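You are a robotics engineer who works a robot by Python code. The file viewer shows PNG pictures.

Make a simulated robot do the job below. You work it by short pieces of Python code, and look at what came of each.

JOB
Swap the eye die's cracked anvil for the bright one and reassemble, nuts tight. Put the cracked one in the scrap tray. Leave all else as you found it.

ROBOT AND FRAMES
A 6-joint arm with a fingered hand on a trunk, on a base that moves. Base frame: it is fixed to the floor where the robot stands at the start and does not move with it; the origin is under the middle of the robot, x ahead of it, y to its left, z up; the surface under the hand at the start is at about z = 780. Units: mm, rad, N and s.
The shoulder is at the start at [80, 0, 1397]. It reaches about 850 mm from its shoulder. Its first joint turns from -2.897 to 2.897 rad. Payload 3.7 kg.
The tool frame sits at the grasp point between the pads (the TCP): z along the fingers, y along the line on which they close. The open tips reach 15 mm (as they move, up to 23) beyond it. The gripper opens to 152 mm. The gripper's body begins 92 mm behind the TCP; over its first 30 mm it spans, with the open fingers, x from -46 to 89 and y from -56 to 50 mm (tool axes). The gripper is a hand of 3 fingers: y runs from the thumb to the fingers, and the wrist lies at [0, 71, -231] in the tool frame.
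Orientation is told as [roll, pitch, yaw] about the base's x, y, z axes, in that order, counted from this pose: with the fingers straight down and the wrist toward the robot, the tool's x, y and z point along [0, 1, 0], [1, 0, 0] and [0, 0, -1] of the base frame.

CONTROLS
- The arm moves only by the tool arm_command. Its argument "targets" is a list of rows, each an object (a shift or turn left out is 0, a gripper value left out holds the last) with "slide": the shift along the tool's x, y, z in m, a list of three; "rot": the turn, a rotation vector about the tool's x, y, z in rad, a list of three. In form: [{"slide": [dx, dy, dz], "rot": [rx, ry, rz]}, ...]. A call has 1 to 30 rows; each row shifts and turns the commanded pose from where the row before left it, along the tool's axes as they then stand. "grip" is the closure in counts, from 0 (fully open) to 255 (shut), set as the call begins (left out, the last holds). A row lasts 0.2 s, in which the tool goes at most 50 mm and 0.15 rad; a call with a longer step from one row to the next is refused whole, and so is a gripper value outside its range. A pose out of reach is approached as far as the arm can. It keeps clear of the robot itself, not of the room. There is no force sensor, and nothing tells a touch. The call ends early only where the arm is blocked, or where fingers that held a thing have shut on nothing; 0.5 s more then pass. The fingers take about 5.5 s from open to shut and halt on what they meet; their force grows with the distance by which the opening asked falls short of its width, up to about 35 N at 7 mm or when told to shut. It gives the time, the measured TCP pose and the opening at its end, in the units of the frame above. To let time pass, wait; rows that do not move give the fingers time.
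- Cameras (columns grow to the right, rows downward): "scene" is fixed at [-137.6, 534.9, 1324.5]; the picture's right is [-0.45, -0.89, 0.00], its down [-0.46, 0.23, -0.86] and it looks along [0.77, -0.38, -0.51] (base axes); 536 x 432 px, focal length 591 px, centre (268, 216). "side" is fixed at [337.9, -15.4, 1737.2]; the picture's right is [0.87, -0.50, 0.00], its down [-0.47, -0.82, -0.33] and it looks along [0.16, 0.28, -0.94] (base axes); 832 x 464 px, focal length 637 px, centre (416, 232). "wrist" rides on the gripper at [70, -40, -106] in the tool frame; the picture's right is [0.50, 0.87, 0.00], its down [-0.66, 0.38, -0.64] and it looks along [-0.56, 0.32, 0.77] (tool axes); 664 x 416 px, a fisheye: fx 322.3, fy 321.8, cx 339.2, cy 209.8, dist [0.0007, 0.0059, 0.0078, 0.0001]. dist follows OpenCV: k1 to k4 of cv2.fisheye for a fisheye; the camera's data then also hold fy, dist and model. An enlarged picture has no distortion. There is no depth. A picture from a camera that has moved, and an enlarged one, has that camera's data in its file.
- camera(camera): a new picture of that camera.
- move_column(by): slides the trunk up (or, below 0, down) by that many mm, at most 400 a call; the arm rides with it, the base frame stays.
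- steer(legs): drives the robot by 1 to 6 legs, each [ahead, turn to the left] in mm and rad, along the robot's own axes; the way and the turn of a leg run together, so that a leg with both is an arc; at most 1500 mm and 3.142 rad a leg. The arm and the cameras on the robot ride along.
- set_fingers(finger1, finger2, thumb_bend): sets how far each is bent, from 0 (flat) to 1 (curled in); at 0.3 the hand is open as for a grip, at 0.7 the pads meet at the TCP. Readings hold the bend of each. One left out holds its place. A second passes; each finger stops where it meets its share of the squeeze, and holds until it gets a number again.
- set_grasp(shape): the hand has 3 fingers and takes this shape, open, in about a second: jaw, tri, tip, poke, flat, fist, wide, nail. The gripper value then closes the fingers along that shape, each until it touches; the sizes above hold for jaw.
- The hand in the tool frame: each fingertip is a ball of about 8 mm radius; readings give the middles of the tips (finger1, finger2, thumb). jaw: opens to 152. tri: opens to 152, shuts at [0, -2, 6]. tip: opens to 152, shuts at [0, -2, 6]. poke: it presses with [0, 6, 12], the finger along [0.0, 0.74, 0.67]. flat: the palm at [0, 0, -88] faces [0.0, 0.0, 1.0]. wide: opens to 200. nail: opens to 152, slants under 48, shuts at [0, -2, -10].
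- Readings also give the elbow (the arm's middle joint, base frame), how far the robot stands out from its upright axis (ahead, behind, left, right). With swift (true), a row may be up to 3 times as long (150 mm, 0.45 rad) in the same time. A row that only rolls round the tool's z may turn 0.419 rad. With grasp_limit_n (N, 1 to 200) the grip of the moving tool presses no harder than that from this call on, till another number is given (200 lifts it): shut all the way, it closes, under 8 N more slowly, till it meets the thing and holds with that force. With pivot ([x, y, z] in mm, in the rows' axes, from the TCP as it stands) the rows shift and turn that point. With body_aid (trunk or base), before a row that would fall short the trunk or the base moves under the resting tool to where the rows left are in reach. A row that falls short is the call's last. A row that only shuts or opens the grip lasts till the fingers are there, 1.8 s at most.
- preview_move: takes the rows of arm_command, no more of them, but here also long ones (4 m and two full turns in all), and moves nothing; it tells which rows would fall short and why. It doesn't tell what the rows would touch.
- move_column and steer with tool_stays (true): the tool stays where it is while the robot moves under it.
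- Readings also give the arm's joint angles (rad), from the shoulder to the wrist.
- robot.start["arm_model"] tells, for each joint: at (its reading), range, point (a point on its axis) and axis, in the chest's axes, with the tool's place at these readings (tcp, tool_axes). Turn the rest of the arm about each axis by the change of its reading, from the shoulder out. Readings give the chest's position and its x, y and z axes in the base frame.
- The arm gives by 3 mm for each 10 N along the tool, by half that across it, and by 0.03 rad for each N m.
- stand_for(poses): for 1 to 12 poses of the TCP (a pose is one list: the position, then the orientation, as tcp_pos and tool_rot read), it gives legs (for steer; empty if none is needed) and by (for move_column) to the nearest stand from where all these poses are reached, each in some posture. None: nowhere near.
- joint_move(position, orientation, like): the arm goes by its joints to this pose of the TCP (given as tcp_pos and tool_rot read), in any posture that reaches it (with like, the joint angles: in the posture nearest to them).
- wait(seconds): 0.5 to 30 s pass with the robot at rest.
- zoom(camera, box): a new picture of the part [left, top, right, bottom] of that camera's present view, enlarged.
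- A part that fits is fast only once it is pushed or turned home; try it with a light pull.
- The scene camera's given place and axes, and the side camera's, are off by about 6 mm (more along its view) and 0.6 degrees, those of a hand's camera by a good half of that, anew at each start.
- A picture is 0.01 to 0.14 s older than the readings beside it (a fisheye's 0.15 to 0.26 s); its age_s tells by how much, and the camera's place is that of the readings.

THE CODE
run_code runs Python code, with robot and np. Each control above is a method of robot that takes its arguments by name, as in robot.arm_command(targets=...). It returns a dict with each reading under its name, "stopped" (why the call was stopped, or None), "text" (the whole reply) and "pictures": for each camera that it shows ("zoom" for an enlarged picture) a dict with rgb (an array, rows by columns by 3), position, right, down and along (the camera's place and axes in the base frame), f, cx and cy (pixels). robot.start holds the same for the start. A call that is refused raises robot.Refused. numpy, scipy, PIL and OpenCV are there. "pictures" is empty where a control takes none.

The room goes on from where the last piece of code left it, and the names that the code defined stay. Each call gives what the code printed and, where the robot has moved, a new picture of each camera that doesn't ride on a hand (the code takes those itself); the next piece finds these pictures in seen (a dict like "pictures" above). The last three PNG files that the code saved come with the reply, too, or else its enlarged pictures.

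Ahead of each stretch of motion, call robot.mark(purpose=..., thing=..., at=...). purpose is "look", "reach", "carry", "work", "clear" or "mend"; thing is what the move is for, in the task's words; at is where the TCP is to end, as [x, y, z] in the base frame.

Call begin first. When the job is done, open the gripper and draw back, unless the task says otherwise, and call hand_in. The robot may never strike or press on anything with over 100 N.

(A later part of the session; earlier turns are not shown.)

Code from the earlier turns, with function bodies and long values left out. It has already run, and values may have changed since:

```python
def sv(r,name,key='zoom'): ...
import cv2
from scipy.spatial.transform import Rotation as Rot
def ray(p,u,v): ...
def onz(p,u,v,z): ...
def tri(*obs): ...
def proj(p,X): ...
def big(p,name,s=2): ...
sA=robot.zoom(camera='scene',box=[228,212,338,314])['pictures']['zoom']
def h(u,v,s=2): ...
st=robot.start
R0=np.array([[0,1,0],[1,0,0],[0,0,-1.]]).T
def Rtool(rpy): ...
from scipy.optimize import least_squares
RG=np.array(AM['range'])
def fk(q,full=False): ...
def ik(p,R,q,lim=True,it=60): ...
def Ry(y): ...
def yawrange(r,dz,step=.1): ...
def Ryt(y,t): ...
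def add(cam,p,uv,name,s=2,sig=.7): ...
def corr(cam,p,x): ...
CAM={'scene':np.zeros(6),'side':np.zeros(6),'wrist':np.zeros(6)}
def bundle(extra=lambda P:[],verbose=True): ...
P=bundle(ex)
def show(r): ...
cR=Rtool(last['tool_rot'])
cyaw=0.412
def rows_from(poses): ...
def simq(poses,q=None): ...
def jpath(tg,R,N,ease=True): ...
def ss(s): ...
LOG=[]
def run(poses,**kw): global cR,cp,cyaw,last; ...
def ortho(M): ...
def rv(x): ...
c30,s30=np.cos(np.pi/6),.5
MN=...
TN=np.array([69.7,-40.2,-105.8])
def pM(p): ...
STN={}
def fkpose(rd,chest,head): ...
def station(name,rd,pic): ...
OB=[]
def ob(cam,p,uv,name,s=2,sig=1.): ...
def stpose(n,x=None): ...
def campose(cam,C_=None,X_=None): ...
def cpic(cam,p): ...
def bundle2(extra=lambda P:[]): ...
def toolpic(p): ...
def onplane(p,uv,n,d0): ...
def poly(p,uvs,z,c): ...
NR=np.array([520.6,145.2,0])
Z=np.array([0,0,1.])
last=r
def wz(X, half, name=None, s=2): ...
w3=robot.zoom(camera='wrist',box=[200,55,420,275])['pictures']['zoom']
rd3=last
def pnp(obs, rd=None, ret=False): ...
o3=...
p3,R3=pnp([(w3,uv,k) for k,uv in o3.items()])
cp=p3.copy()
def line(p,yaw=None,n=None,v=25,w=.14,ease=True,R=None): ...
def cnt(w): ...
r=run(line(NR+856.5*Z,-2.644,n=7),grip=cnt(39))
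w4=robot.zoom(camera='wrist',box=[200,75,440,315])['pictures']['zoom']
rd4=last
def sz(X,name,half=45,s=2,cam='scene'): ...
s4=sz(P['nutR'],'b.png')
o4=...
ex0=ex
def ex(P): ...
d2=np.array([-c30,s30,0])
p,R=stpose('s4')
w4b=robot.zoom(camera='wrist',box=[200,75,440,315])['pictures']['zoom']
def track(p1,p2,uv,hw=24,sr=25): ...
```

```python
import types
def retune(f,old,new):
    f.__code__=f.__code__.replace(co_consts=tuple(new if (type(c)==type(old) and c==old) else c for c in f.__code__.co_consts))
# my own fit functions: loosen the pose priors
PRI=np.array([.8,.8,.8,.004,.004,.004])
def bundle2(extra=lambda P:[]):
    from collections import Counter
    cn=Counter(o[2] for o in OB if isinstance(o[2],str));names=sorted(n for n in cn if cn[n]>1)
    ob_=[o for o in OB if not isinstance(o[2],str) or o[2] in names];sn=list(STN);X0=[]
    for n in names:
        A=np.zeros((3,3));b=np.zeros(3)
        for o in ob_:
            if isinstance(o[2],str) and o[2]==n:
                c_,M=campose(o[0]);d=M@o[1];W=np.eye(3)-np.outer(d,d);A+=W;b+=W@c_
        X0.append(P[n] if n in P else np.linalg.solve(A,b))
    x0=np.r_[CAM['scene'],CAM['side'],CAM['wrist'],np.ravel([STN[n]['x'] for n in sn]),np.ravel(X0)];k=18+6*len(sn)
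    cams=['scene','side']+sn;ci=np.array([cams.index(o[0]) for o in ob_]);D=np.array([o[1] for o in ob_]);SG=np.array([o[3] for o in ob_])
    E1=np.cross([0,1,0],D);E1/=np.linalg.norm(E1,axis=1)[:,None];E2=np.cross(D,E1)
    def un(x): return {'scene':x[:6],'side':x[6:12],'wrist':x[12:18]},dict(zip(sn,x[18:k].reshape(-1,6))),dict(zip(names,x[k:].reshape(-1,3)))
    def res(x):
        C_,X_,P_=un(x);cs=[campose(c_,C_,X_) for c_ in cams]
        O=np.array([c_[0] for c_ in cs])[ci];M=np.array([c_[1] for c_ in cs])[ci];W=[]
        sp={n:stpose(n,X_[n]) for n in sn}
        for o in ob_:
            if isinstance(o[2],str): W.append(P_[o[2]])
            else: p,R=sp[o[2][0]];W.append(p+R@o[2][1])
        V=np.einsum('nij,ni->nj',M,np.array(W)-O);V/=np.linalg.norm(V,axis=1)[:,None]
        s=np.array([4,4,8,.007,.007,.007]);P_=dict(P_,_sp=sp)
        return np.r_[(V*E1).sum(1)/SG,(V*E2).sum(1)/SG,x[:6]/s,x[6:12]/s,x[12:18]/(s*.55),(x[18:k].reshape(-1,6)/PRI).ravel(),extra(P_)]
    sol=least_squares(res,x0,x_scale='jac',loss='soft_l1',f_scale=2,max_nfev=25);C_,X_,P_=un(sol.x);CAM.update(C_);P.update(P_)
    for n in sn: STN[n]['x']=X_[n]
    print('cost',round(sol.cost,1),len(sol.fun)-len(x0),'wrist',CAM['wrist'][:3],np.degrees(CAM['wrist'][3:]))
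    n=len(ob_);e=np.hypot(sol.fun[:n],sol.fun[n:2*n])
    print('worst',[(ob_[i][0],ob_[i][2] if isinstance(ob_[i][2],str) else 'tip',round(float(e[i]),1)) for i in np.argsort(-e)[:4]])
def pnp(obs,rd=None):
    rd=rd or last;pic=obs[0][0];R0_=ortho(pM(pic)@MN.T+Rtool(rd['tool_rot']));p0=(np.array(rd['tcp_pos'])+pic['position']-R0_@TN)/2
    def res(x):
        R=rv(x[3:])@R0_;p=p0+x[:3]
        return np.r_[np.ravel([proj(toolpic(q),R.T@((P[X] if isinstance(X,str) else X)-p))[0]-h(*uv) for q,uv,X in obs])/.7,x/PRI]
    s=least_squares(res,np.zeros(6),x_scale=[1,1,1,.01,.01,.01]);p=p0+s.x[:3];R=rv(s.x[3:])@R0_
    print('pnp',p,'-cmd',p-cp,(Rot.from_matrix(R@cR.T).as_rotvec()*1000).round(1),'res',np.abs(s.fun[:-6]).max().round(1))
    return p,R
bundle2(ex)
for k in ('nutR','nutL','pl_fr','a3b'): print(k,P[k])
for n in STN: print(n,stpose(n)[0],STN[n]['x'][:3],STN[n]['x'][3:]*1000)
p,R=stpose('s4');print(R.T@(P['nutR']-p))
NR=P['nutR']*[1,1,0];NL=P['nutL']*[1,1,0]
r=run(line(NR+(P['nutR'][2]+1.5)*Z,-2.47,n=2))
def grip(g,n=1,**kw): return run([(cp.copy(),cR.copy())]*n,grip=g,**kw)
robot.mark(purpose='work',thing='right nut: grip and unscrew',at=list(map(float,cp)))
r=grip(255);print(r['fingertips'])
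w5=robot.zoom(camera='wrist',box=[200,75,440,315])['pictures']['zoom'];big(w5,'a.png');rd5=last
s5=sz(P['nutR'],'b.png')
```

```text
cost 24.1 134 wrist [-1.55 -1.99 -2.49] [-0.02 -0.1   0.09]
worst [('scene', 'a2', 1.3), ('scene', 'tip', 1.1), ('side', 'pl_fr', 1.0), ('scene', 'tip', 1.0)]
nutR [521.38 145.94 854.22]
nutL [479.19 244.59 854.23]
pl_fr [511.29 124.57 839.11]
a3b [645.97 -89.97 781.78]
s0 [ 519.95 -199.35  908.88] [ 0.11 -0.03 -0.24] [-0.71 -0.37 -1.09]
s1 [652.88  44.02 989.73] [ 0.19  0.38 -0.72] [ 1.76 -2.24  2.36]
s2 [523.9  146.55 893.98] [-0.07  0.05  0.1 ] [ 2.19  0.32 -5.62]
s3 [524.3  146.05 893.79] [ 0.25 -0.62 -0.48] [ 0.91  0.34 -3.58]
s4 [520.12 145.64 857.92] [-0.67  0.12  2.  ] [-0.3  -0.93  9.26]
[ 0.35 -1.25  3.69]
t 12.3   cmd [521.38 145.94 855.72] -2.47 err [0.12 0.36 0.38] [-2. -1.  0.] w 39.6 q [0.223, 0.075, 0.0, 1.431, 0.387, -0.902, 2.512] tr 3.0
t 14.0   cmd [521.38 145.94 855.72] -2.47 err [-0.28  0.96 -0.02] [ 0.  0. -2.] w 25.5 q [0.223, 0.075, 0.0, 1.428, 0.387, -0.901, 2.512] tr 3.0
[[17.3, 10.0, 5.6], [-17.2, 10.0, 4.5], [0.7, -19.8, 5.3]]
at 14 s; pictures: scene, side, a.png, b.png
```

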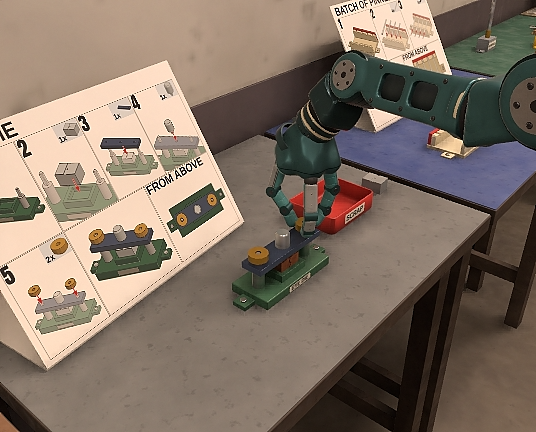

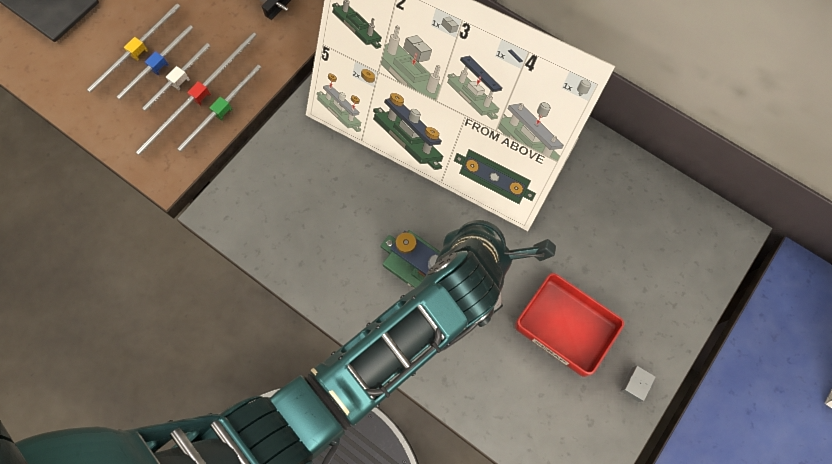

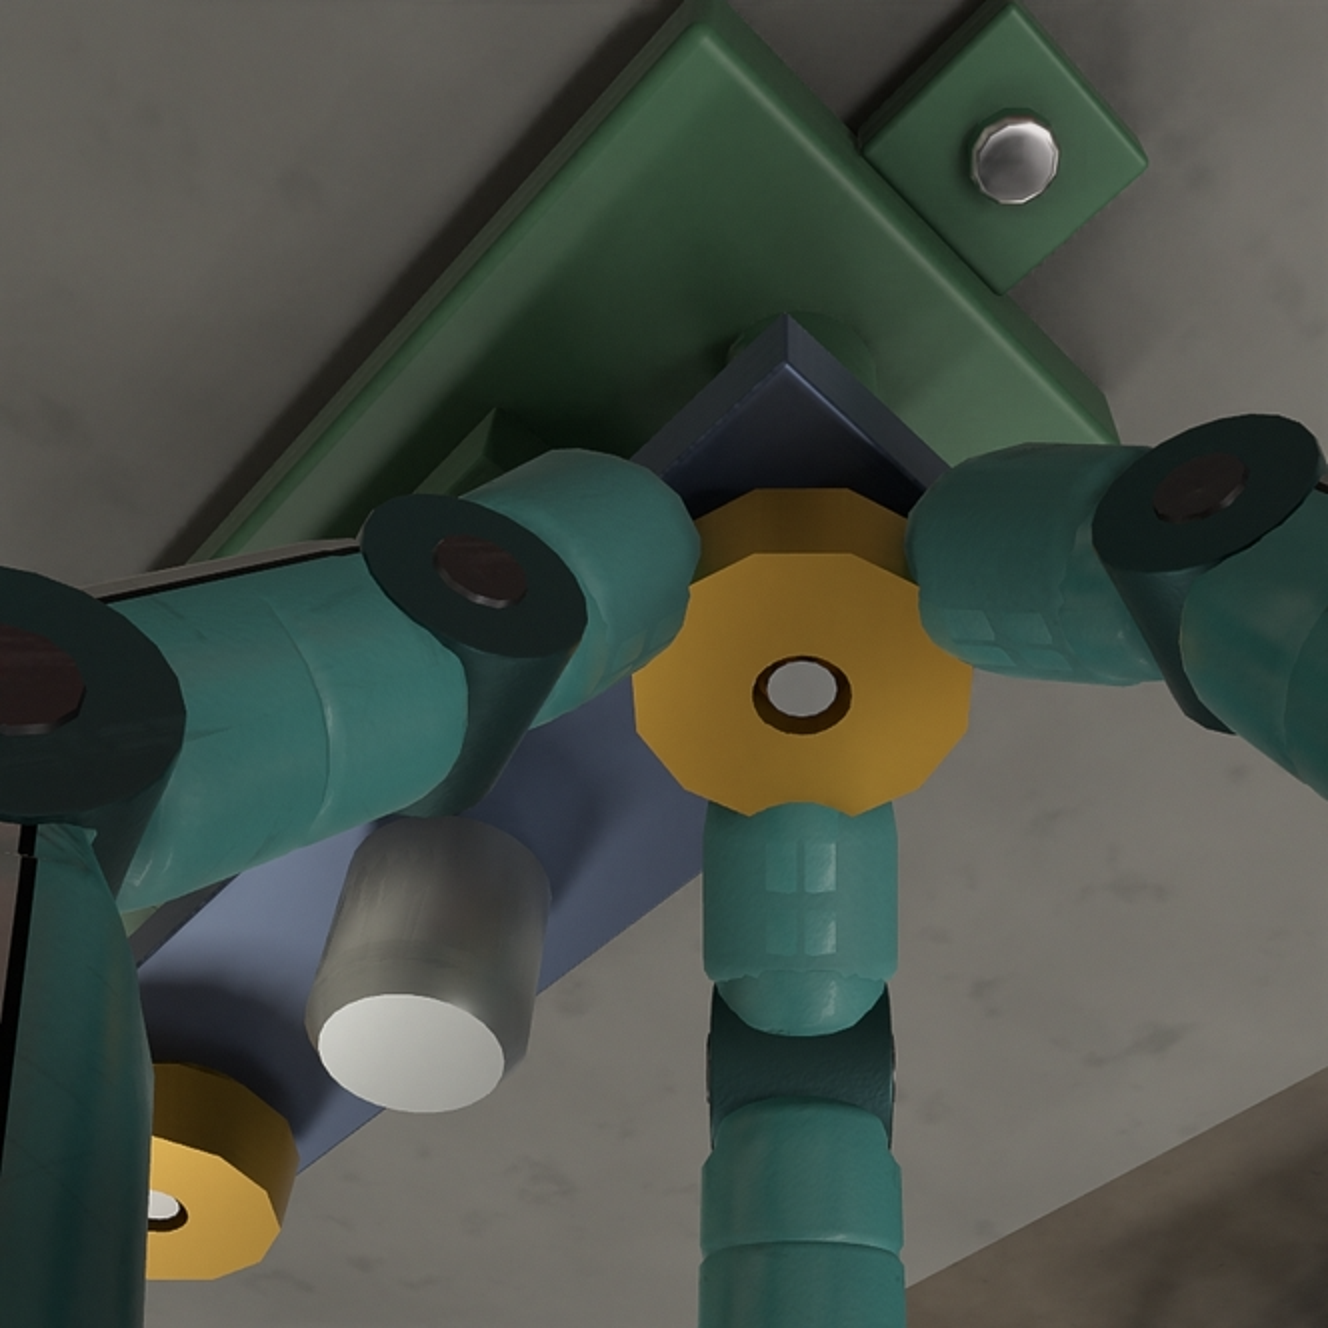

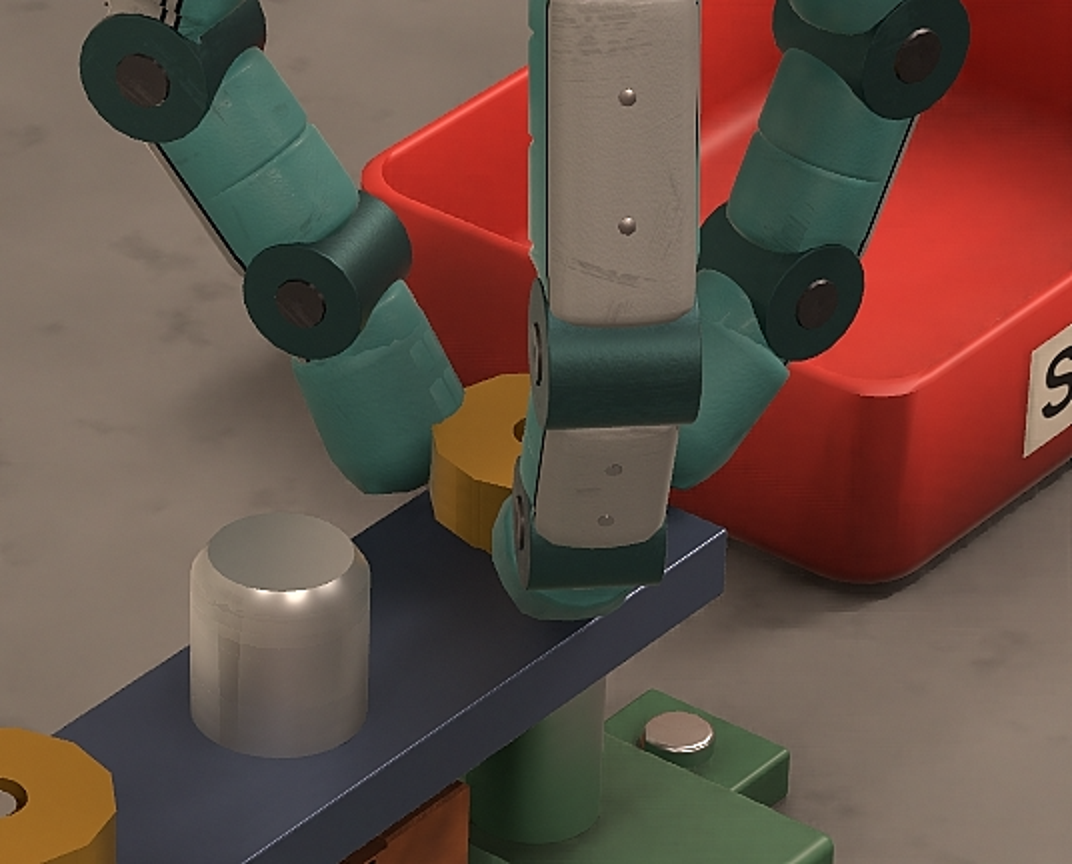

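```python
o5=dict(nutR=(802,695),studR=(802,689),pl_br=(787,362),boltR=(1015,159),punch=(411,1052))
station('s5',rd5,w5)
for k,uv in o5.items(): ob('s5',w5,uv,k)
p,R=pnp([(w5,uv,k) for k,uv in o5.items()]);print(R.T@(P['nutR']-p))
r=run(line(cp+.05*Z,-2.17,n=4));print(r['fingertips'])
def wv(name='a.png',s=2,box=[200,75,440,315]):
    z=robot.zoom(camera='wrist',box=box)['pictures']['zoom']
    if name: big(z,name,s)
    return z
w6=wv(s=1)
```

```text
pnp [521.04 146.17 854.88] -cmd [-0.34  0.23 -0.85] [-1.3  1.9 -5.8] res 0.9
[ 0.39 -0.13  0.65]
t 15.3   cmd [521.38 145.94 855.77] -2.17 err [-0.28  1.06  0.03] [-2. -2.  0.] w 25.3 q [0.276, 0.115, 0.0, 1.379, 0.578, -1.059, 2.126] tr 3.0
[[17.3, 10.0, 5.6], [-17.2, 10.0, 4.5], [0.7, -19.8, 5.3]]
at 15 s; pictures: scene, side, a.png
```

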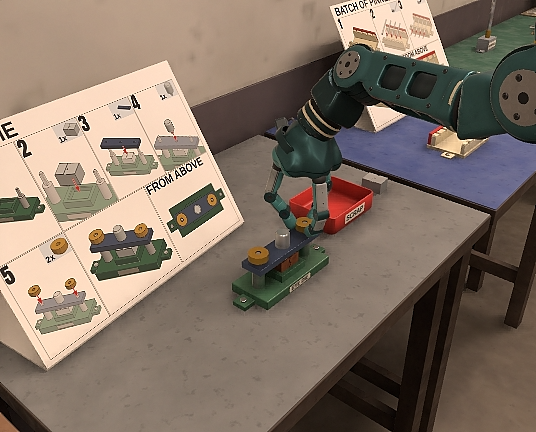

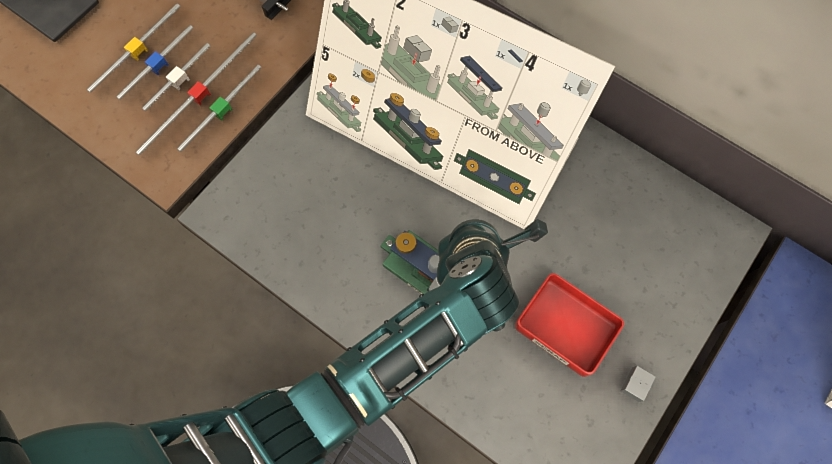

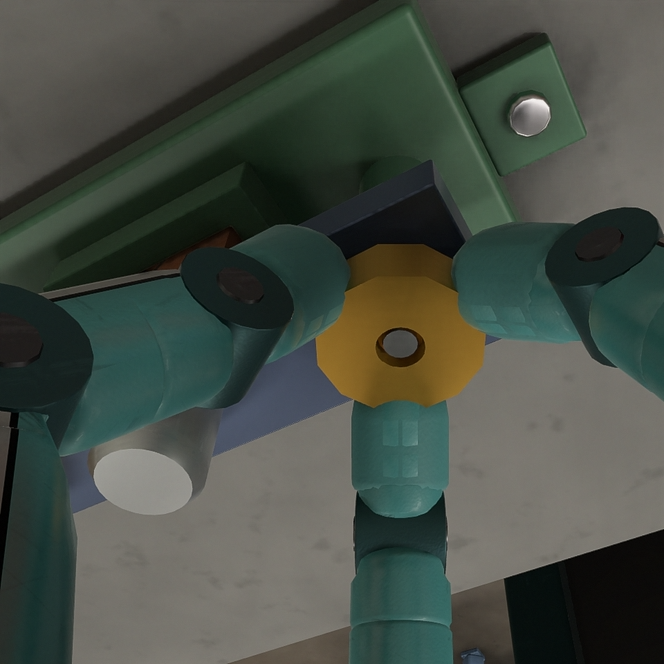

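```python
poses=line(cp+.8*Z,0.497,ease=False,w=.145)
print(simq(poses)[-4:])
r=run(poses);print(r['fingertips'])
w7=wv();rd7=last;s7=sz(P['nutR'],'b.png')
```

```text
[[ 0.17  0.6   0.    0.6   0.11 -1.89  0.16  0.  ]
 [ 0.15  0.61  0.    0.59  0.03 -1.89  0.04  0.  ]
 [ 0.13  0.6   0.    0.59 -0.05 -1.89 -0.07  0.  ]
 [ 0.11  0.59  0.    0.61 -0.13 -1.89 -0.19  0.  ]]
t 19.6   cmd [521.38 145.94 856.57] 0.497 err [-0.98  0.66 -0.87] [ 1. -2.  2.] w 25.8 q [0.103, 0.593, 0.0, 0.611, -0.129, -1.89, -0.19] tr 3.0
[[17.3, 10.0, 5.6], [-17.2, 10.0, 4.5], [0.7, -19.8, 5.3]]
at 20 s; pictures: scene, side, a.png, b.png
```

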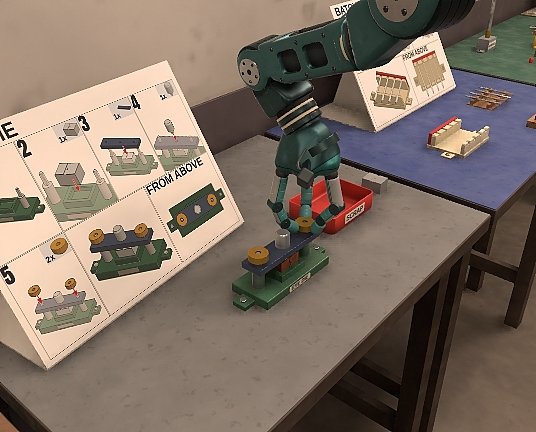

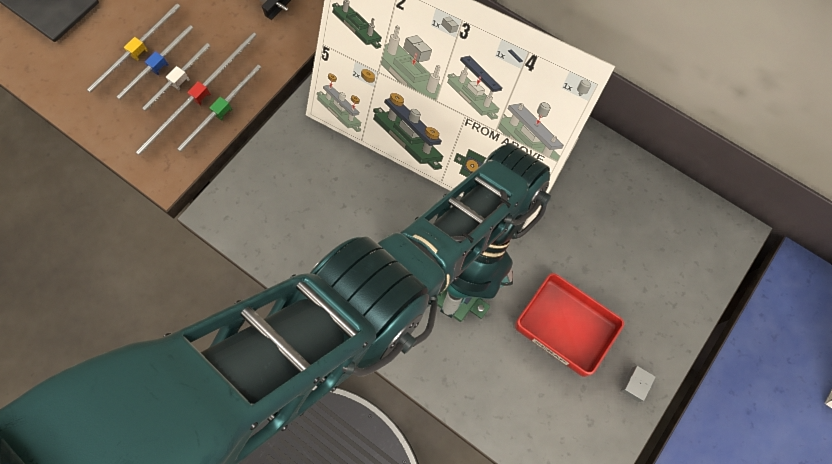

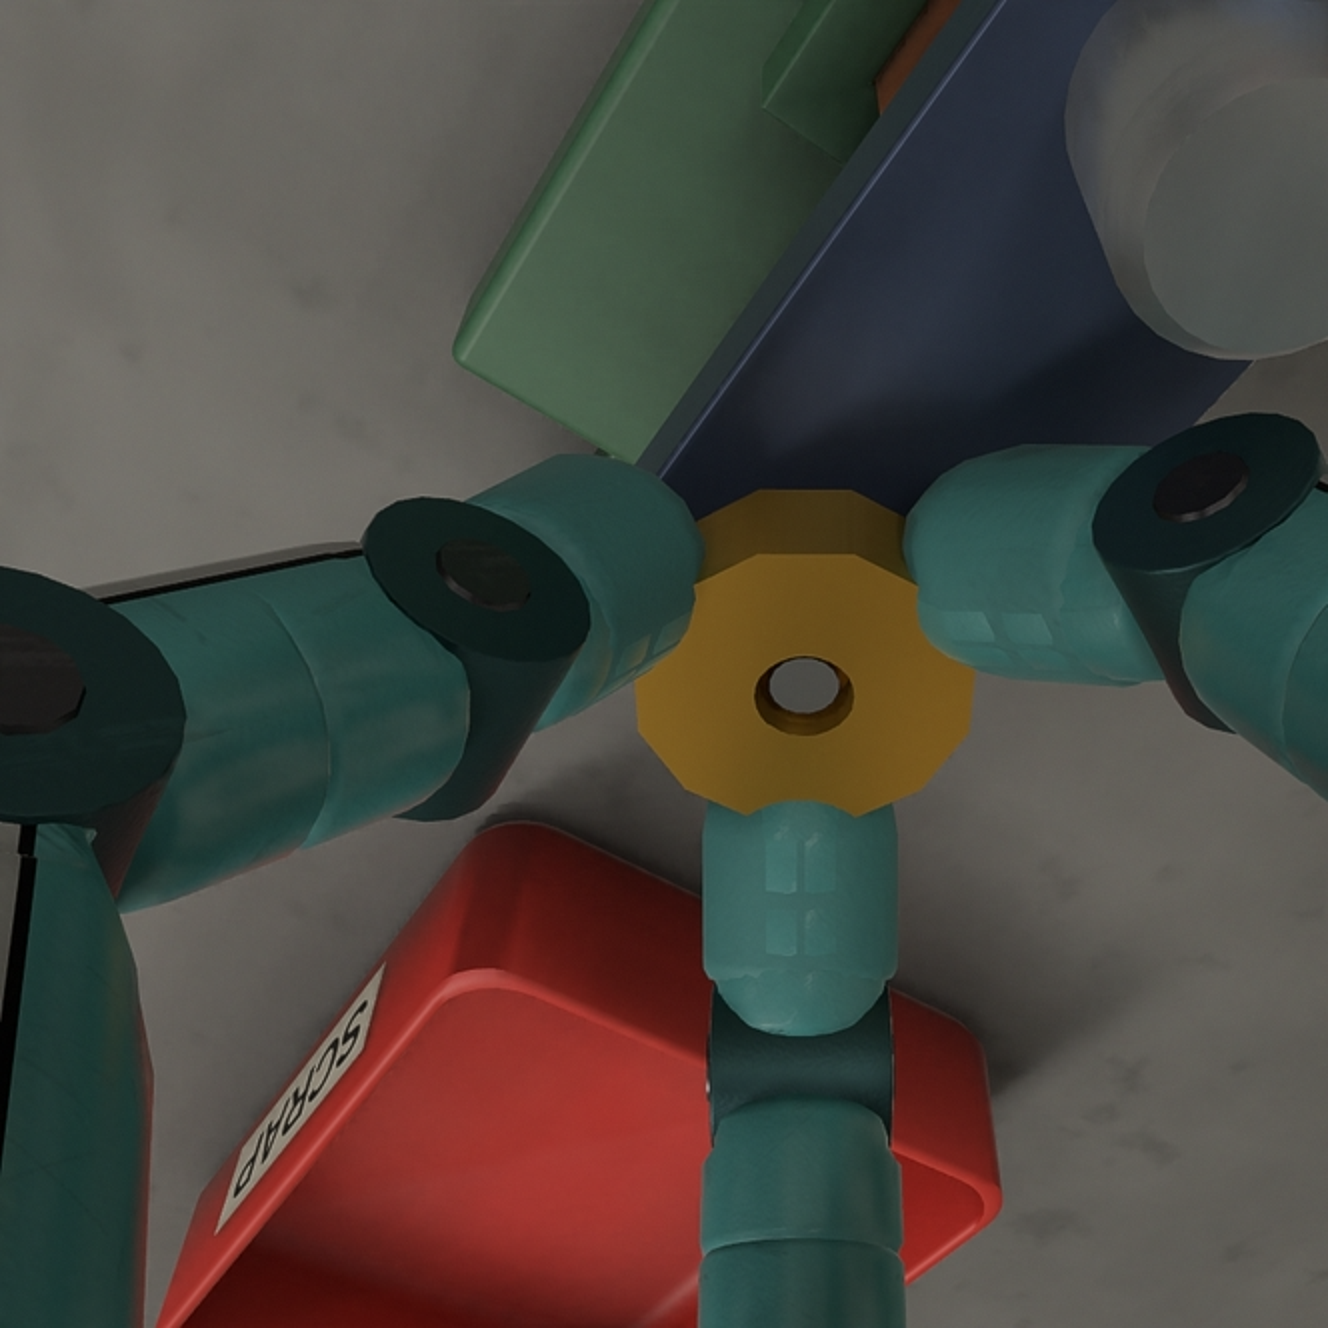

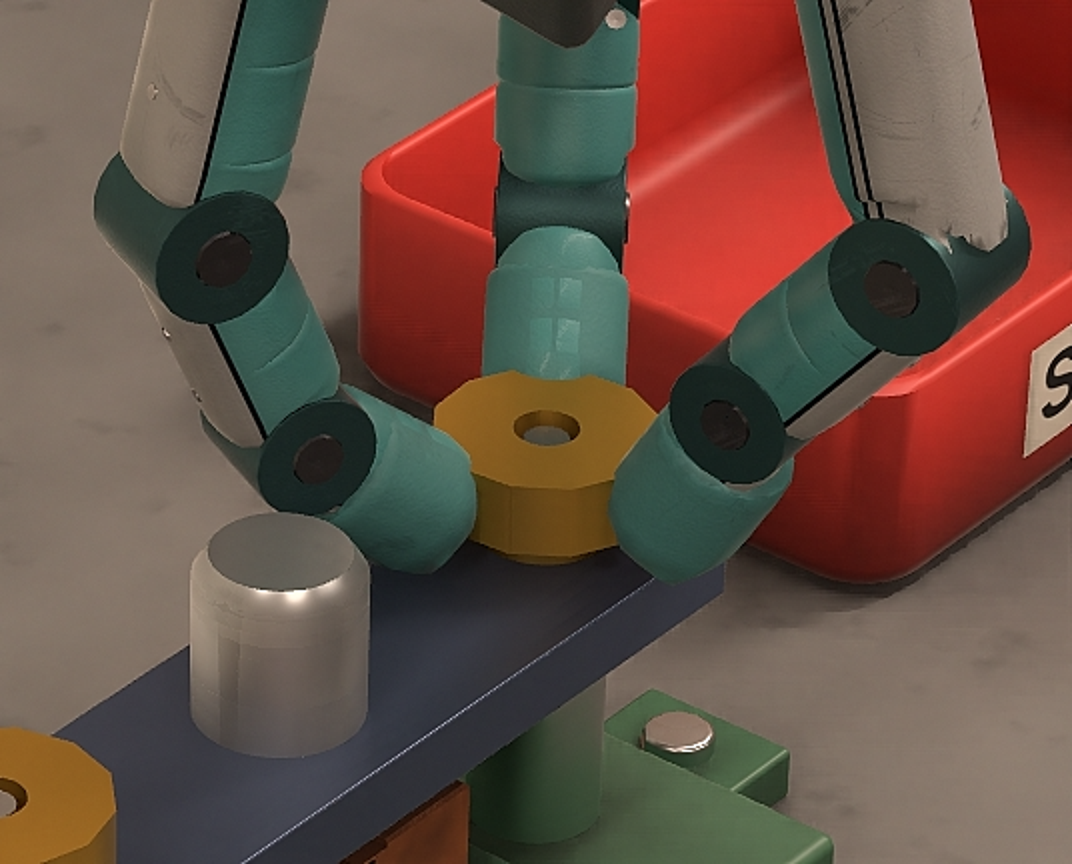

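```python
from scipy.ndimage import map_coordinates,gaussian_filter
TH=np.linspace(0,2*np.pi,48,endpoint=False);CIR=np.c_[np.cos(TH),np.sin(TH),0*TH]
def samp(g,uv): return map_coordinates(g,[uv[:,1],uv[:,0]],order=1,mode='nearest')
def nutz(N,z=None,lo=850,hi=875):
    z=z or sz(N+860*Z,None);c=cpic('scene',z);im=z['rgb'].astype(float);g=gaussian_filter(im[...,0]-im[...,2],.6)
    zs=np.arange(lo,hi,.05);sc=[]
    for k in zs:
        a=samp(g,proj(c,N+k*Z+4.8*CIR));b=samp(g,proj(c,N+k*Z+3.8*CIR));sc.append(np.clip(a-b,-20,35).mean())
    i=int(np.argmax(sc));return round(float(zs[i]),2),round(float(sc[i]),1)
print(nutz(NR,sA),nutz(NL,sA),nutz(NR,s7))
q=onplane(toolpic(w7),h(1201,484),[.5,-.866,0],10.5);print('f1 joint',q@[.866,.5,0],q[2])
def roll(y,w=.27):
    d=y-cyaw;n=int(np.ceil(abs(d)/w))+2
    v=np.ones(n);v[[0,-1]]=.35;v[[1,-2]]=.72;s=np.cumsum(v)/v.sum()
    return [(cp.copy(),Ry(cyaw+d*k)) for k in s]
def helix(y,dz0=0,dz1=0,w=.27):
    # roll with a height change in the slow first and last rows
    ps=roll(y,w);out=[(p+dz0*Z,R) for p,R in ps];out[-1]=(out[-1][0]+dz1*Z,out[-1][1]);return out
turned={'R':2.967}
robot.mark(purpose='work',thing='right nut: unscrew, regripping between strokes',at=[521.4,145.9,858])
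grip(cnt(39))
run(helix(-2.644,0,.4))
r=grip(cnt(23));print(r['fingertips'])
r=run(helix(0.497,.8,.4));turned['R']+=np.pi
print(nutz(NR),turned);w8=wv(s=1)
```

```text
(854.45, 34.9) (854.3, 35.0) (855.05, 27.6)
f1 joint 37.49134766490221 -11.174173545365576
t 21.3   cmd [521.38 145.94 856.57] 0.497 err [-0.58 -0.24 -0.37] [ 2. -1.  0.] w 39.9 q [0.105, 0.604, 0.0, 0.59, -0.127, -1.88, -0.187] tr 3.0
t 24.6   cmd [521.38 145.94 856.97] -2.644 err [-0.68  0.26 -1.27] [ 1. -3. -1.] w 39.9 q [0.19, 0.061, 0.0, 1.449, 0.237, -0.841, 2.77] tr 3.0
t 26.2   cmd [521.38 145.94 856.97] -2.644 err [ 1.32  0.06 -1.57] [-1. -3.  2.] w 28.3 q [0.19, 0.061, 0.0, 1.445, 0.237, -0.84, 2.766] tr 3.0
[[17.2, 10.5, 4.3], [-17.7, 10.9, 4.5], [0.5, -19.3, 5.0]]
t 29.6   cmd [521.38 145.94 858.17] 0.497 err [-1.38  0.96 -2.37] [ 0. -2. -2.] w 28.1 q [0.103, 0.59, 0.0, 0.621, -0.127, -1.897, -0.187] tr 3.0
(855.65, 25.4) {'R': 6.108592653589794}
at 30 s; pictures: scene, side, a.png
```

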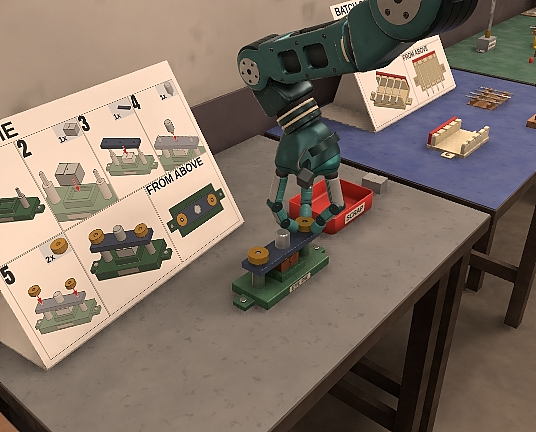

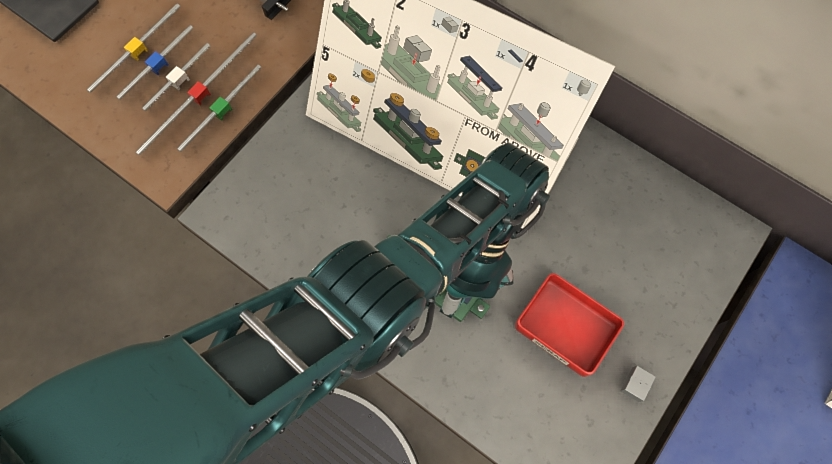

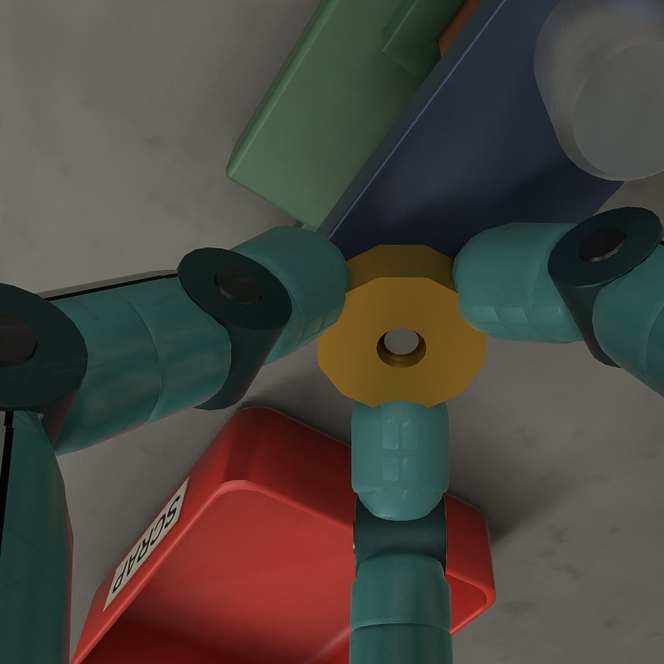

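```python
CH=np.mean([l[2]['chest position'] for l in LOG[1:]],0);AA=ortho(np.mean([l[2]['chest axes'] for l in LOG[1:]],0));HD=np.arctan2(AA[0,1],AA[0,0]);print(CH,HD,AA[2]*1000)
for c_,R_,rd in LOG[1:]:
    p,R=fkpose(rd,CH,HD);print(c_,'fk',p-c_,(Rot.from_matrix(R@R_.T).as_rotvec()*1000).round(1),'rd',np.array(rd['tcp_pos'])-c_,rd['grip_width'])
print(track(w7,w8,(804,696),30)-[804,696])
```

```text
[  78.76   11.87 1476.63] 0.41097574319107594 [   0.25    0.17 1000.  ]
[520.6 145.2 856.5] fk [0.63 1.54 1.39] [ 2.2 -1.9 -3.1] rd [-0.1  0.9  0.6] 39.6
[521.38 145.94 855.72] fk [0.69 1.08 0.97] [-1.7 -3.1 -2.1] rd [0.12 0.36 0.38] 39.6
[521.38 145.94 855.72] fk [0.08 0.94 0.06] [-2.1 -1.1 -2.4] rd [-0.28  0.96 -0.02] 25.5
[521.38 145.94 855.77] fk [0.54 0.69 0.44] [-1.6 -3.4  1.5] rd [-0.28  1.06  0.03] 25.3
[521.38 145.94 856.57] fk [-1.07  1.24 -0.48] [ 1.4 -0.1  3.8] rd [-0.98  0.66 -0.87] 25.8
[521.38 145.94 856.57] fk [ 0.64  1.21 -0.38] [ 1.9 -0.2  0. ] rd [-0.58 -0.24 -0.37] 39.9
[521.38 145.94 856.97] fk [0.96 0.91 0.12] [ 1.6 -3.4 -2.1] rd [-0.68  0.26 -1.27] 39.9
[521.38 145.94 856.97] fk [ 0.27  0.36 -1.12] [-1.3 -1.7  0.8] rd [ 1.32  0.06 -1.57] 28.3
[521.38 145.94 858.17] fk [-1.    1.46 -1.13] [ 1.2 -0.6  0. ] rd [-1.38  0.96 -2.37] 28.1
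[-1.19 -1.57]
at 30 s; pictures: none, as the robot has not moved
```

```python
import io,contextlib
T0=854.22;PITCH=1.25
def top(k): return T0+turned[k]*PITCH/(2*np.pi)
def quiet(f,*a,**k):
    with contextlib.redirect_stdout(io.StringIO()) as b: r=f(*a,**k)
    if r['stopped']: print(b.getvalue());raise RuntimeError(r['stopped'])
    return r
def ferr():
    p,R=fkpose(last,CH,HD);return p-cp
def unscrew(k,N,y0,y1,hop=None):
    quiet(grip,cnt(39))
    zg=top(k)+1.5;up=max(0,(hop or 0)-cp[2])
    quiet(run,helix(y0,up,zg-cp[2]-up));e0=ferr()
    r=quiet(grip,cnt(23));w_=r['grip_width']
    rise=(y1-y0)*PITCH/(2*np.pi)
    r=quiet(run,helix(y1,rise*.6+.3,rise*.4));turned[k]+=y1-y0
    m=nutz(N);print('turns %.2f'%(turned[k]/2/np.pi),'exp %.2f'%(top(k)+.2),'seen',m,'w',w_,r['grip_width'],'free err',e0,'end err',ferr(),'q6',r['joint angles'][5])
    return m[0]-top(k)-.2
for i in range(5):
    e=unscrew('R',NR,-2.644,0.497)
    if abs(e)>.5: break
w9=wv(s=1);s9=sz(P['nutR'],'b.png',s=1)
```

```text
turns 1.47 exp 856.26 seen (856.2, 21.1) w 27.9 28.0 free err [0.   1.45 0.65] end err [-0.02  0.75 -0.14] q6 -1.897
turns 1.97 exp 856.89 seen (856.85, 19.8) w 27.1 27.4 free err [1.2  1.47 0.96] end err [ 0.35  1.17 -0.63] q6 -1.897
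turns 2.47 exp 857.51 seen (857.6, 19.6) w 28.0 27.5 free err [0.27 0.84 0.61] end err [ 0.21  1.   -0.32] q6 -1.906
turns 2.97 exp 858.13 seen (858.1, 22.3) w 26.8 27.2 free err [ 1.51  1.48 -0.2 ] end err [-0.32  0.81 -1.24] q6 -1.904
turns 3.47 exp 858.76 seen (860.95, 23.0) w 28.9 29.3 free err [1.44 1.72 0.77] end err [0.69 1.55 0.53] q6 -1.92
at 80 s; pictures: scene, side, a.png, b.png
```

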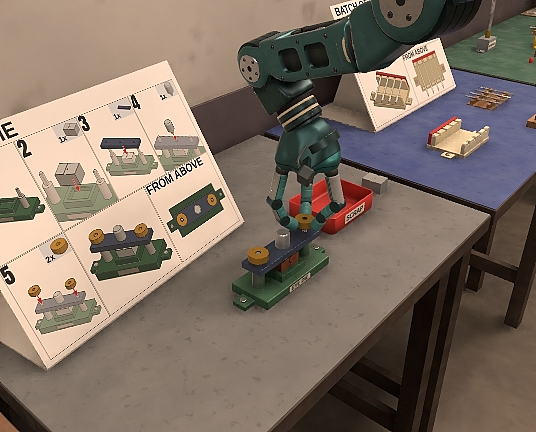

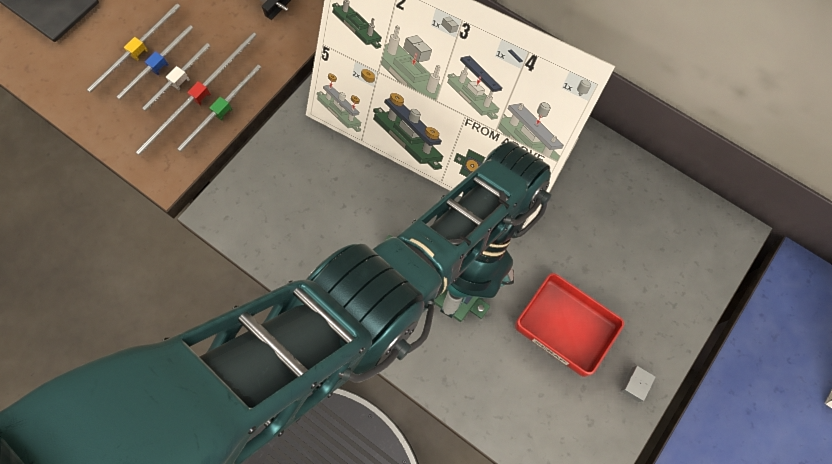

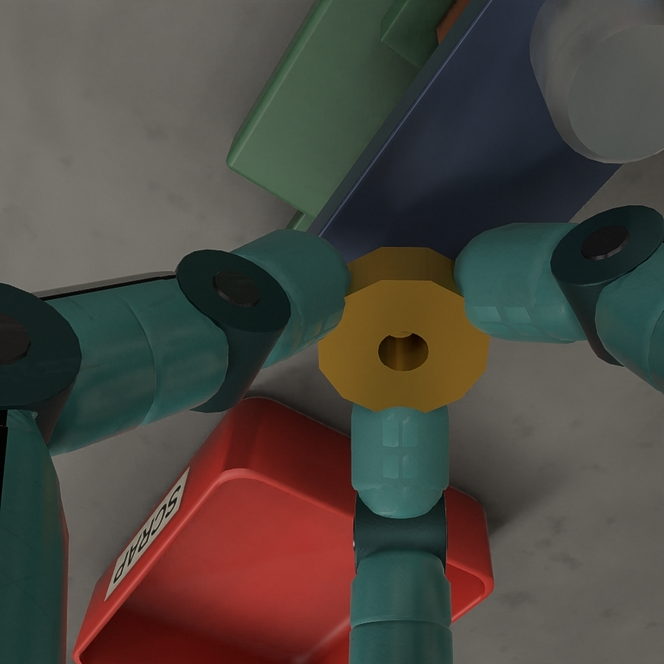

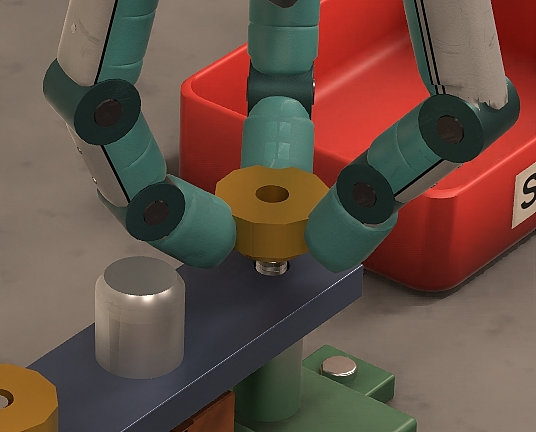

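```python
from scipy.interpolate import PchipInterpolator
DC=(NR+NL)/2;Ld=(NL-NR)/np.linalg.norm(NL-NR);Nd=np.cross(Ld,Z);YD=np.arctan2(Nd[1],Nd[0]);print(DC,Nd,YD)
def D(n,l,z): return DC+n*Nd+l*Ld+z*Z
def path(wps,v=28,w=.14,acc=9):
    W=np.array([np.r_[cp,cyaw]]+[np.r_[p,y] for p,y in wps])
    seg=np.maximum(np.sqrt(np.linalg.norm(np.diff(W[:,:3],axis=0),axis=1)/4),np.abs(np.diff(W[:,3]))/w*.8)
    t=np.r_[0,np.cumsum(seg)];f=PchipInterpolator(t,W);X=f(np.linspace(0,t[-1],800))
    ds=np.maximum(np.linalg.norm(np.diff(X[:,:3],axis=0),axis=1),1e-6);s=np.r_[0,np.cumsum(ds)];sm=(s[1:]+s[:-1])/2
    vv=np.minimum(v,np.minimum(np.sqrt(2*acc*sm),np.sqrt(acc*(s[-1]-sm))))
    dt=np.maximum(ds/vv,np.abs(np.diff(X[:,3]))/w);T=np.r_[0,np.cumsum(dt)];n=int(np.ceil(T[-1]))
    Y=np.array([np.interp(np.linspace(0,T[-1],n+1)[1:],T,X[:,i]) for i in range(4)]).T
    return [(y[:3],Ry(y[3])) for y in Y]
def chk(poses,pr=True):
    q=simq(poses)
    if pr:
        for (p,R),qq in zip(poses,q): print(np.array([(p-DC)@Nd,(p-DC)@Ld,p[2],Rot.from_matrix(R@R0.T).as_euler('xyz')[2]]),qq[[3,5,6,7]])
    ok=(q[:,:7]>=RG[:,0]-1e-3).all() and (q[:,:7]<=RG[:,1]+1e-3).all() and q[:,7].max()<1
    print(len(poses),'rows','ok' if ok else 'LIMIT','q4min %.2f q6min %.2f |q7| %.2f'%(q[:,3].min(),q[:,5].min(),np.abs(q[:,6]).max()));return ok
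robot.mark(purpose='carry',thing='right nut',at=list(map(float,D(-100,92,796))))
r=run(line(cp+13*Z,.62,n=4))
s10=sz(P['nutR']+8*Z,'b.png');w10=wv()
poses=path([(D(-14,-48,880),1.3),(D(-70,10,866),1.75),(D(-100,92,815),1.9),(D(-100,92,796),1.9)]);chk(poses)
```

```text
[500.29 195.26   0.  ] [ 0.92  0.39 -0.  ] 0.4041591710485192
t 81.0   cmd [521.38 145.94 873.36] 0.62 err [ 0.22  1.46 -1.36] [ 2. -5. -1.] w 29.3 q [0.084, 0.534, 0.0, 0.798, -0.206, -1.995, -0.312] tr 3.0
[ -0.45 -53.58 875.37   0.74] [ 0.82 -1.99 -0.42  0.01]
[ -1.88 -53.08 877.21   0.87] [ 0.88 -1.98 -0.55  0.01]
[ -4.31 -52.1  878.6    1.  ] [ 0.95 -1.97 -0.67  0.  ]
[ -7.79 -50.65 879.53   1.13] [ 1.02 -1.95 -0.79  0.  ]
[-12.48 -48.65 879.98   1.26] [ 1.09 -1.93 -0.91  0.  ]
[-20.25 -43.79 879.44   1.4 ] [ 1.17 -1.89 -1.02  0.  ]
[-34.27 -31.08 876.93   1.53] [ 1.27 -1.87 -1.11  0.  ]
[-51.95 -12.52 872.57   1.65] [ 1.35 -1.85 -1.16  0.  ]
[-68.21   7.43 866.86   1.74] [ 1.4  -1.83 -1.17  0.  ]
[-79.93  29.34 858.28   1.8 ] [ 1.4  -1.82 -1.14  0.  ]
[-88.15  51.43 847.74   1.84] [ 1.36 -1.81 -1.09  0.01]
[-94.02  70.13 837.14   1.87] [ 1.3  -1.79 -1.03  0.01]
[-98.06  84.51 826.6    1.89] [ 1.24 -1.77 -0.99  0.  ]
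[-100.    92.   815.     1.9] [ 1.17 -1.73 -0.94  0.  ]
[-100.     92.    804.68    1.9 ] [ 1.1  -1.69 -0.92  0.  ]
[-100.     92.    798.35    1.9 ] [ 1.06 -1.66 -0.9   0.  ]
[-100.    92.   796.     1.9] [ 1.05 -1.65 -0.9   0.  ]
17 rows ok q4min 0.82 q6min -1.99 |q7| 1.17
at 81 s; pictures: scene, side, b.png, a.png
```

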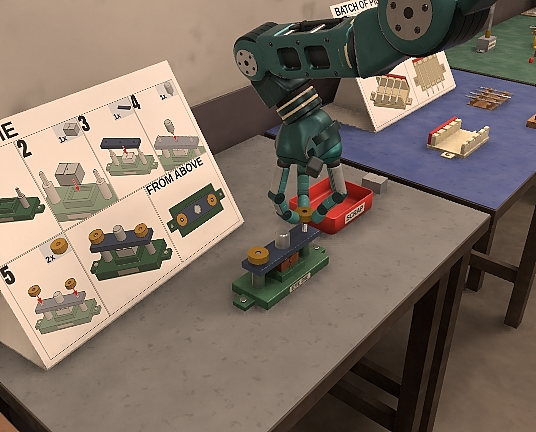

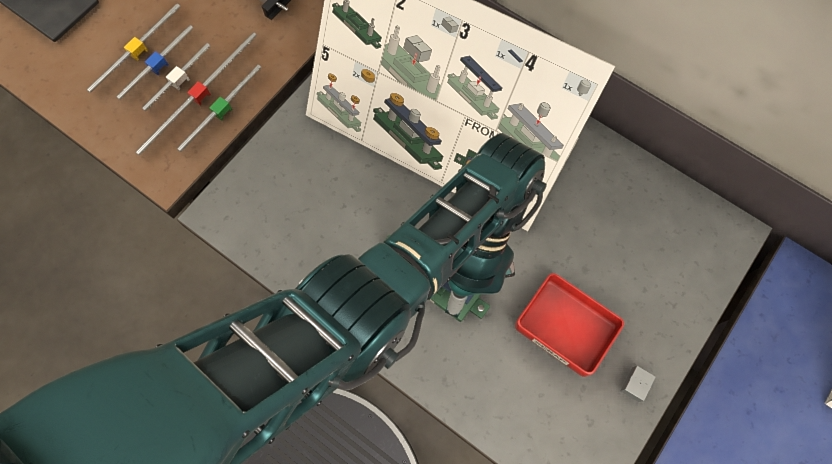

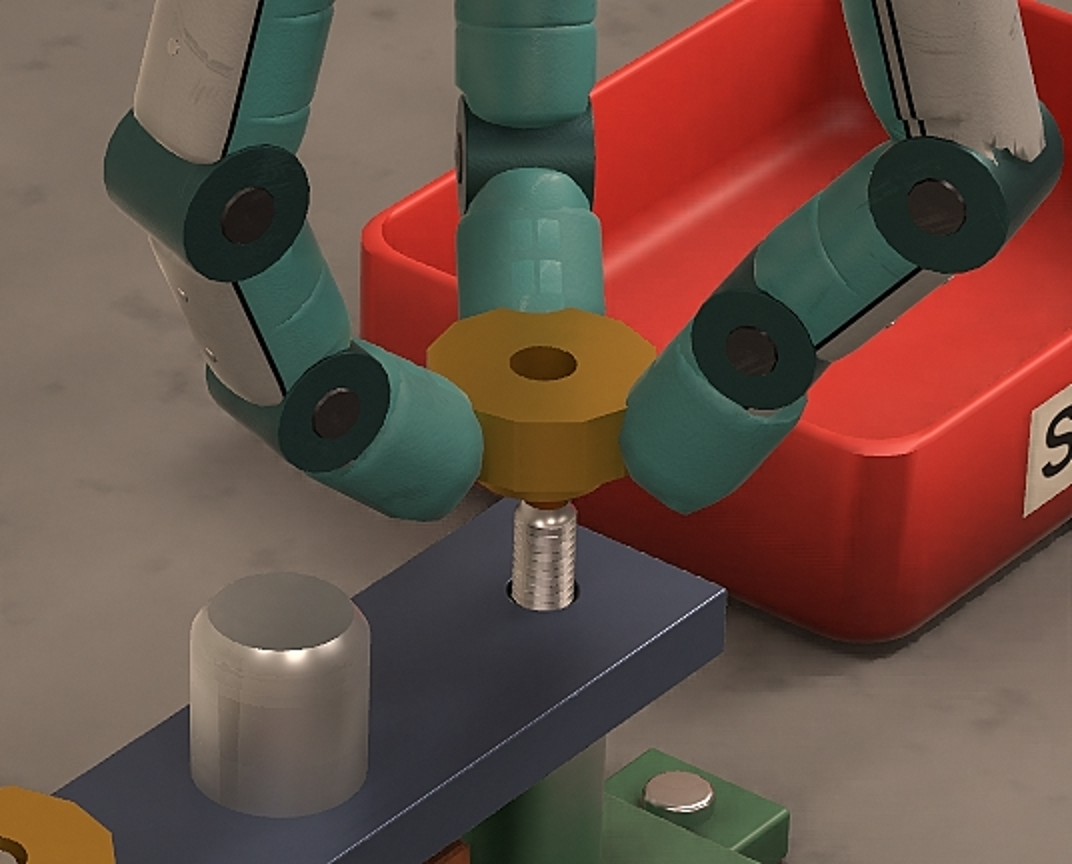

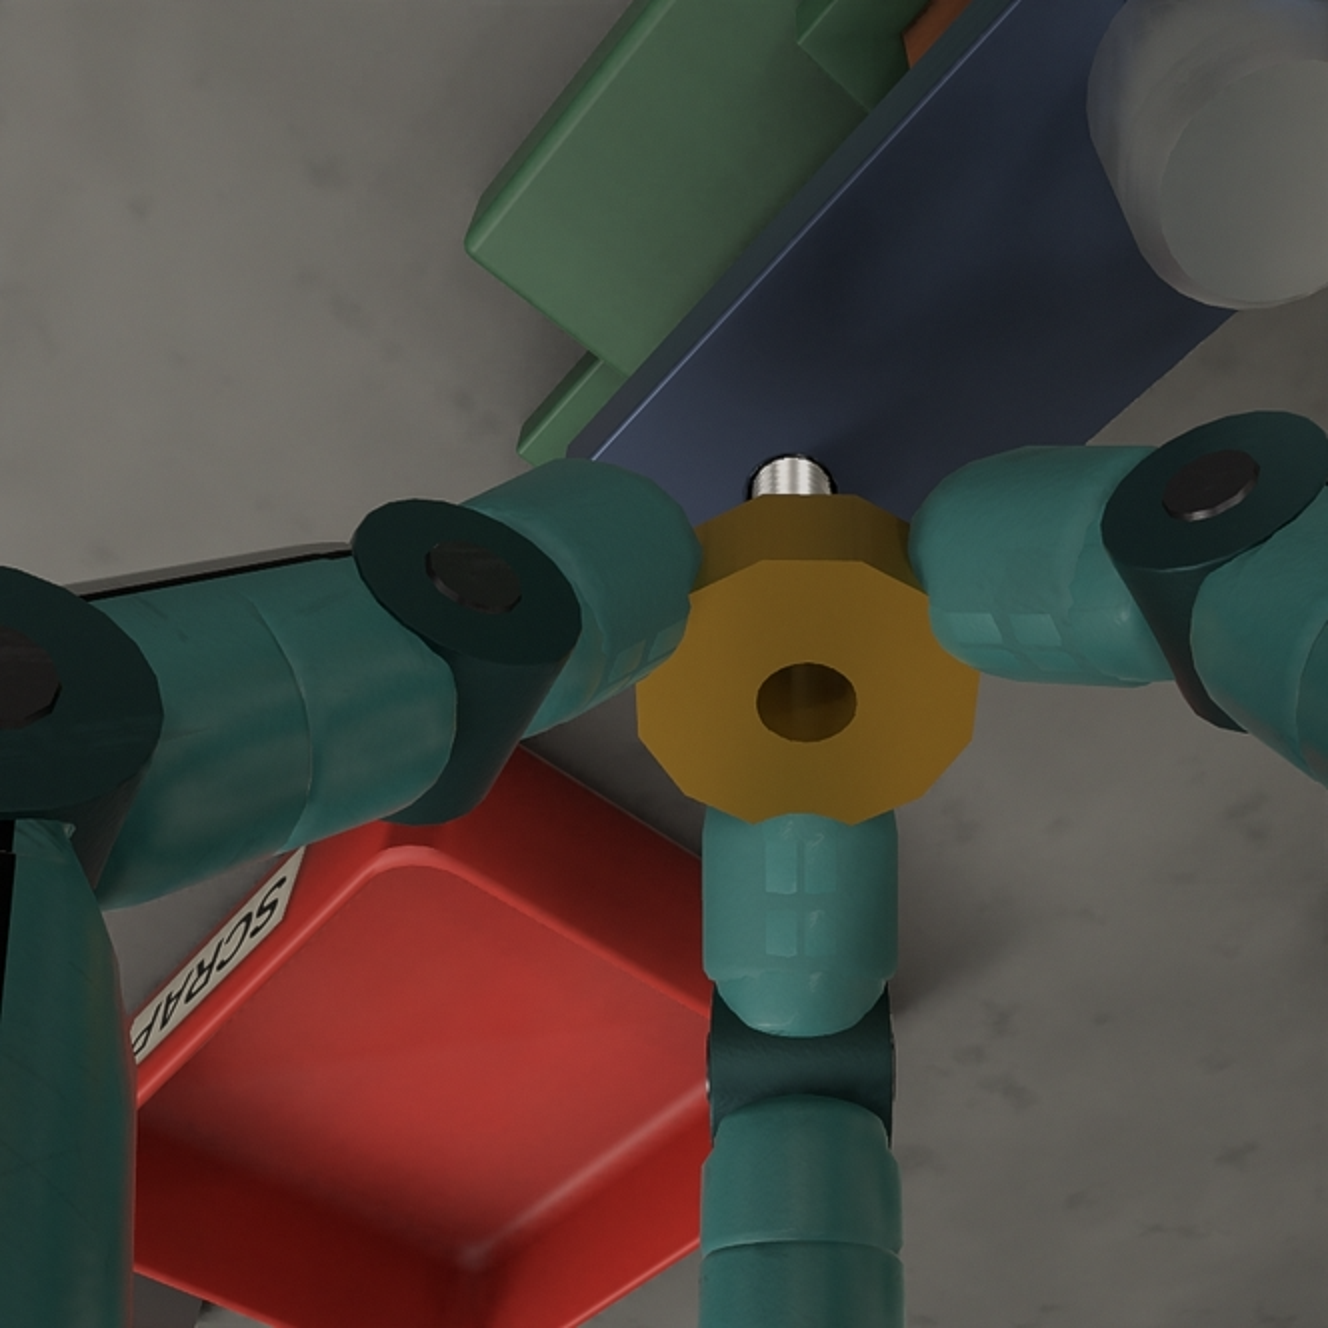

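```python
def nutxyz(guess,z=None,rng=3):
    # top-hole centre from the scene camera: lateral offset and height, depth held at the guess
    z=z or sz(guess,None);c=cpic('scene',z);im=z['rgb'].astype(float);g=gaussian_filter(im[...,0]-im[...,2],.6)
    d=guess-c['position'];lat=np.cross(d,Z);lat/=np.linalg.norm(lat);best=(-1e9,)
    for a in np.arange(-rng,rng,.1):
        for b in np.arange(-rng,rng,.1):
            X=guess+a*lat+b*Z;s=np.clip(samp(g,proj(c,X+4.8*CIR))-samp(g,proj(c,X+3.8*CIR)),-20,45).mean()
            if s>best[0]: best=(s,X)
    return best[1],round(float(best[0]),1)
print(nutxyz(cp,s10))
rd10=last
r=run(poses)
s11=sz(cp,'b.png');print(nutxyz(cp,s11),ferr())
```

```text
(array([521.84, 146.71, 873.26]), 27.9)
t 84.8   cmd [372.17 240.53 796.  ] 1.9 err [ 0.83  2.37 -0.6 ] [ 2. -5. -4.] w 29.2 q [-0.522, 0.18, 0.0, 1.047, -0.562, -1.655, -0.883] tr 3.0
(array([372.72, 241.48, 796.3 ]), 45.0) [ 0.59  1.98 -0.52]
at 85 s; pictures: scene, side, b.png
```

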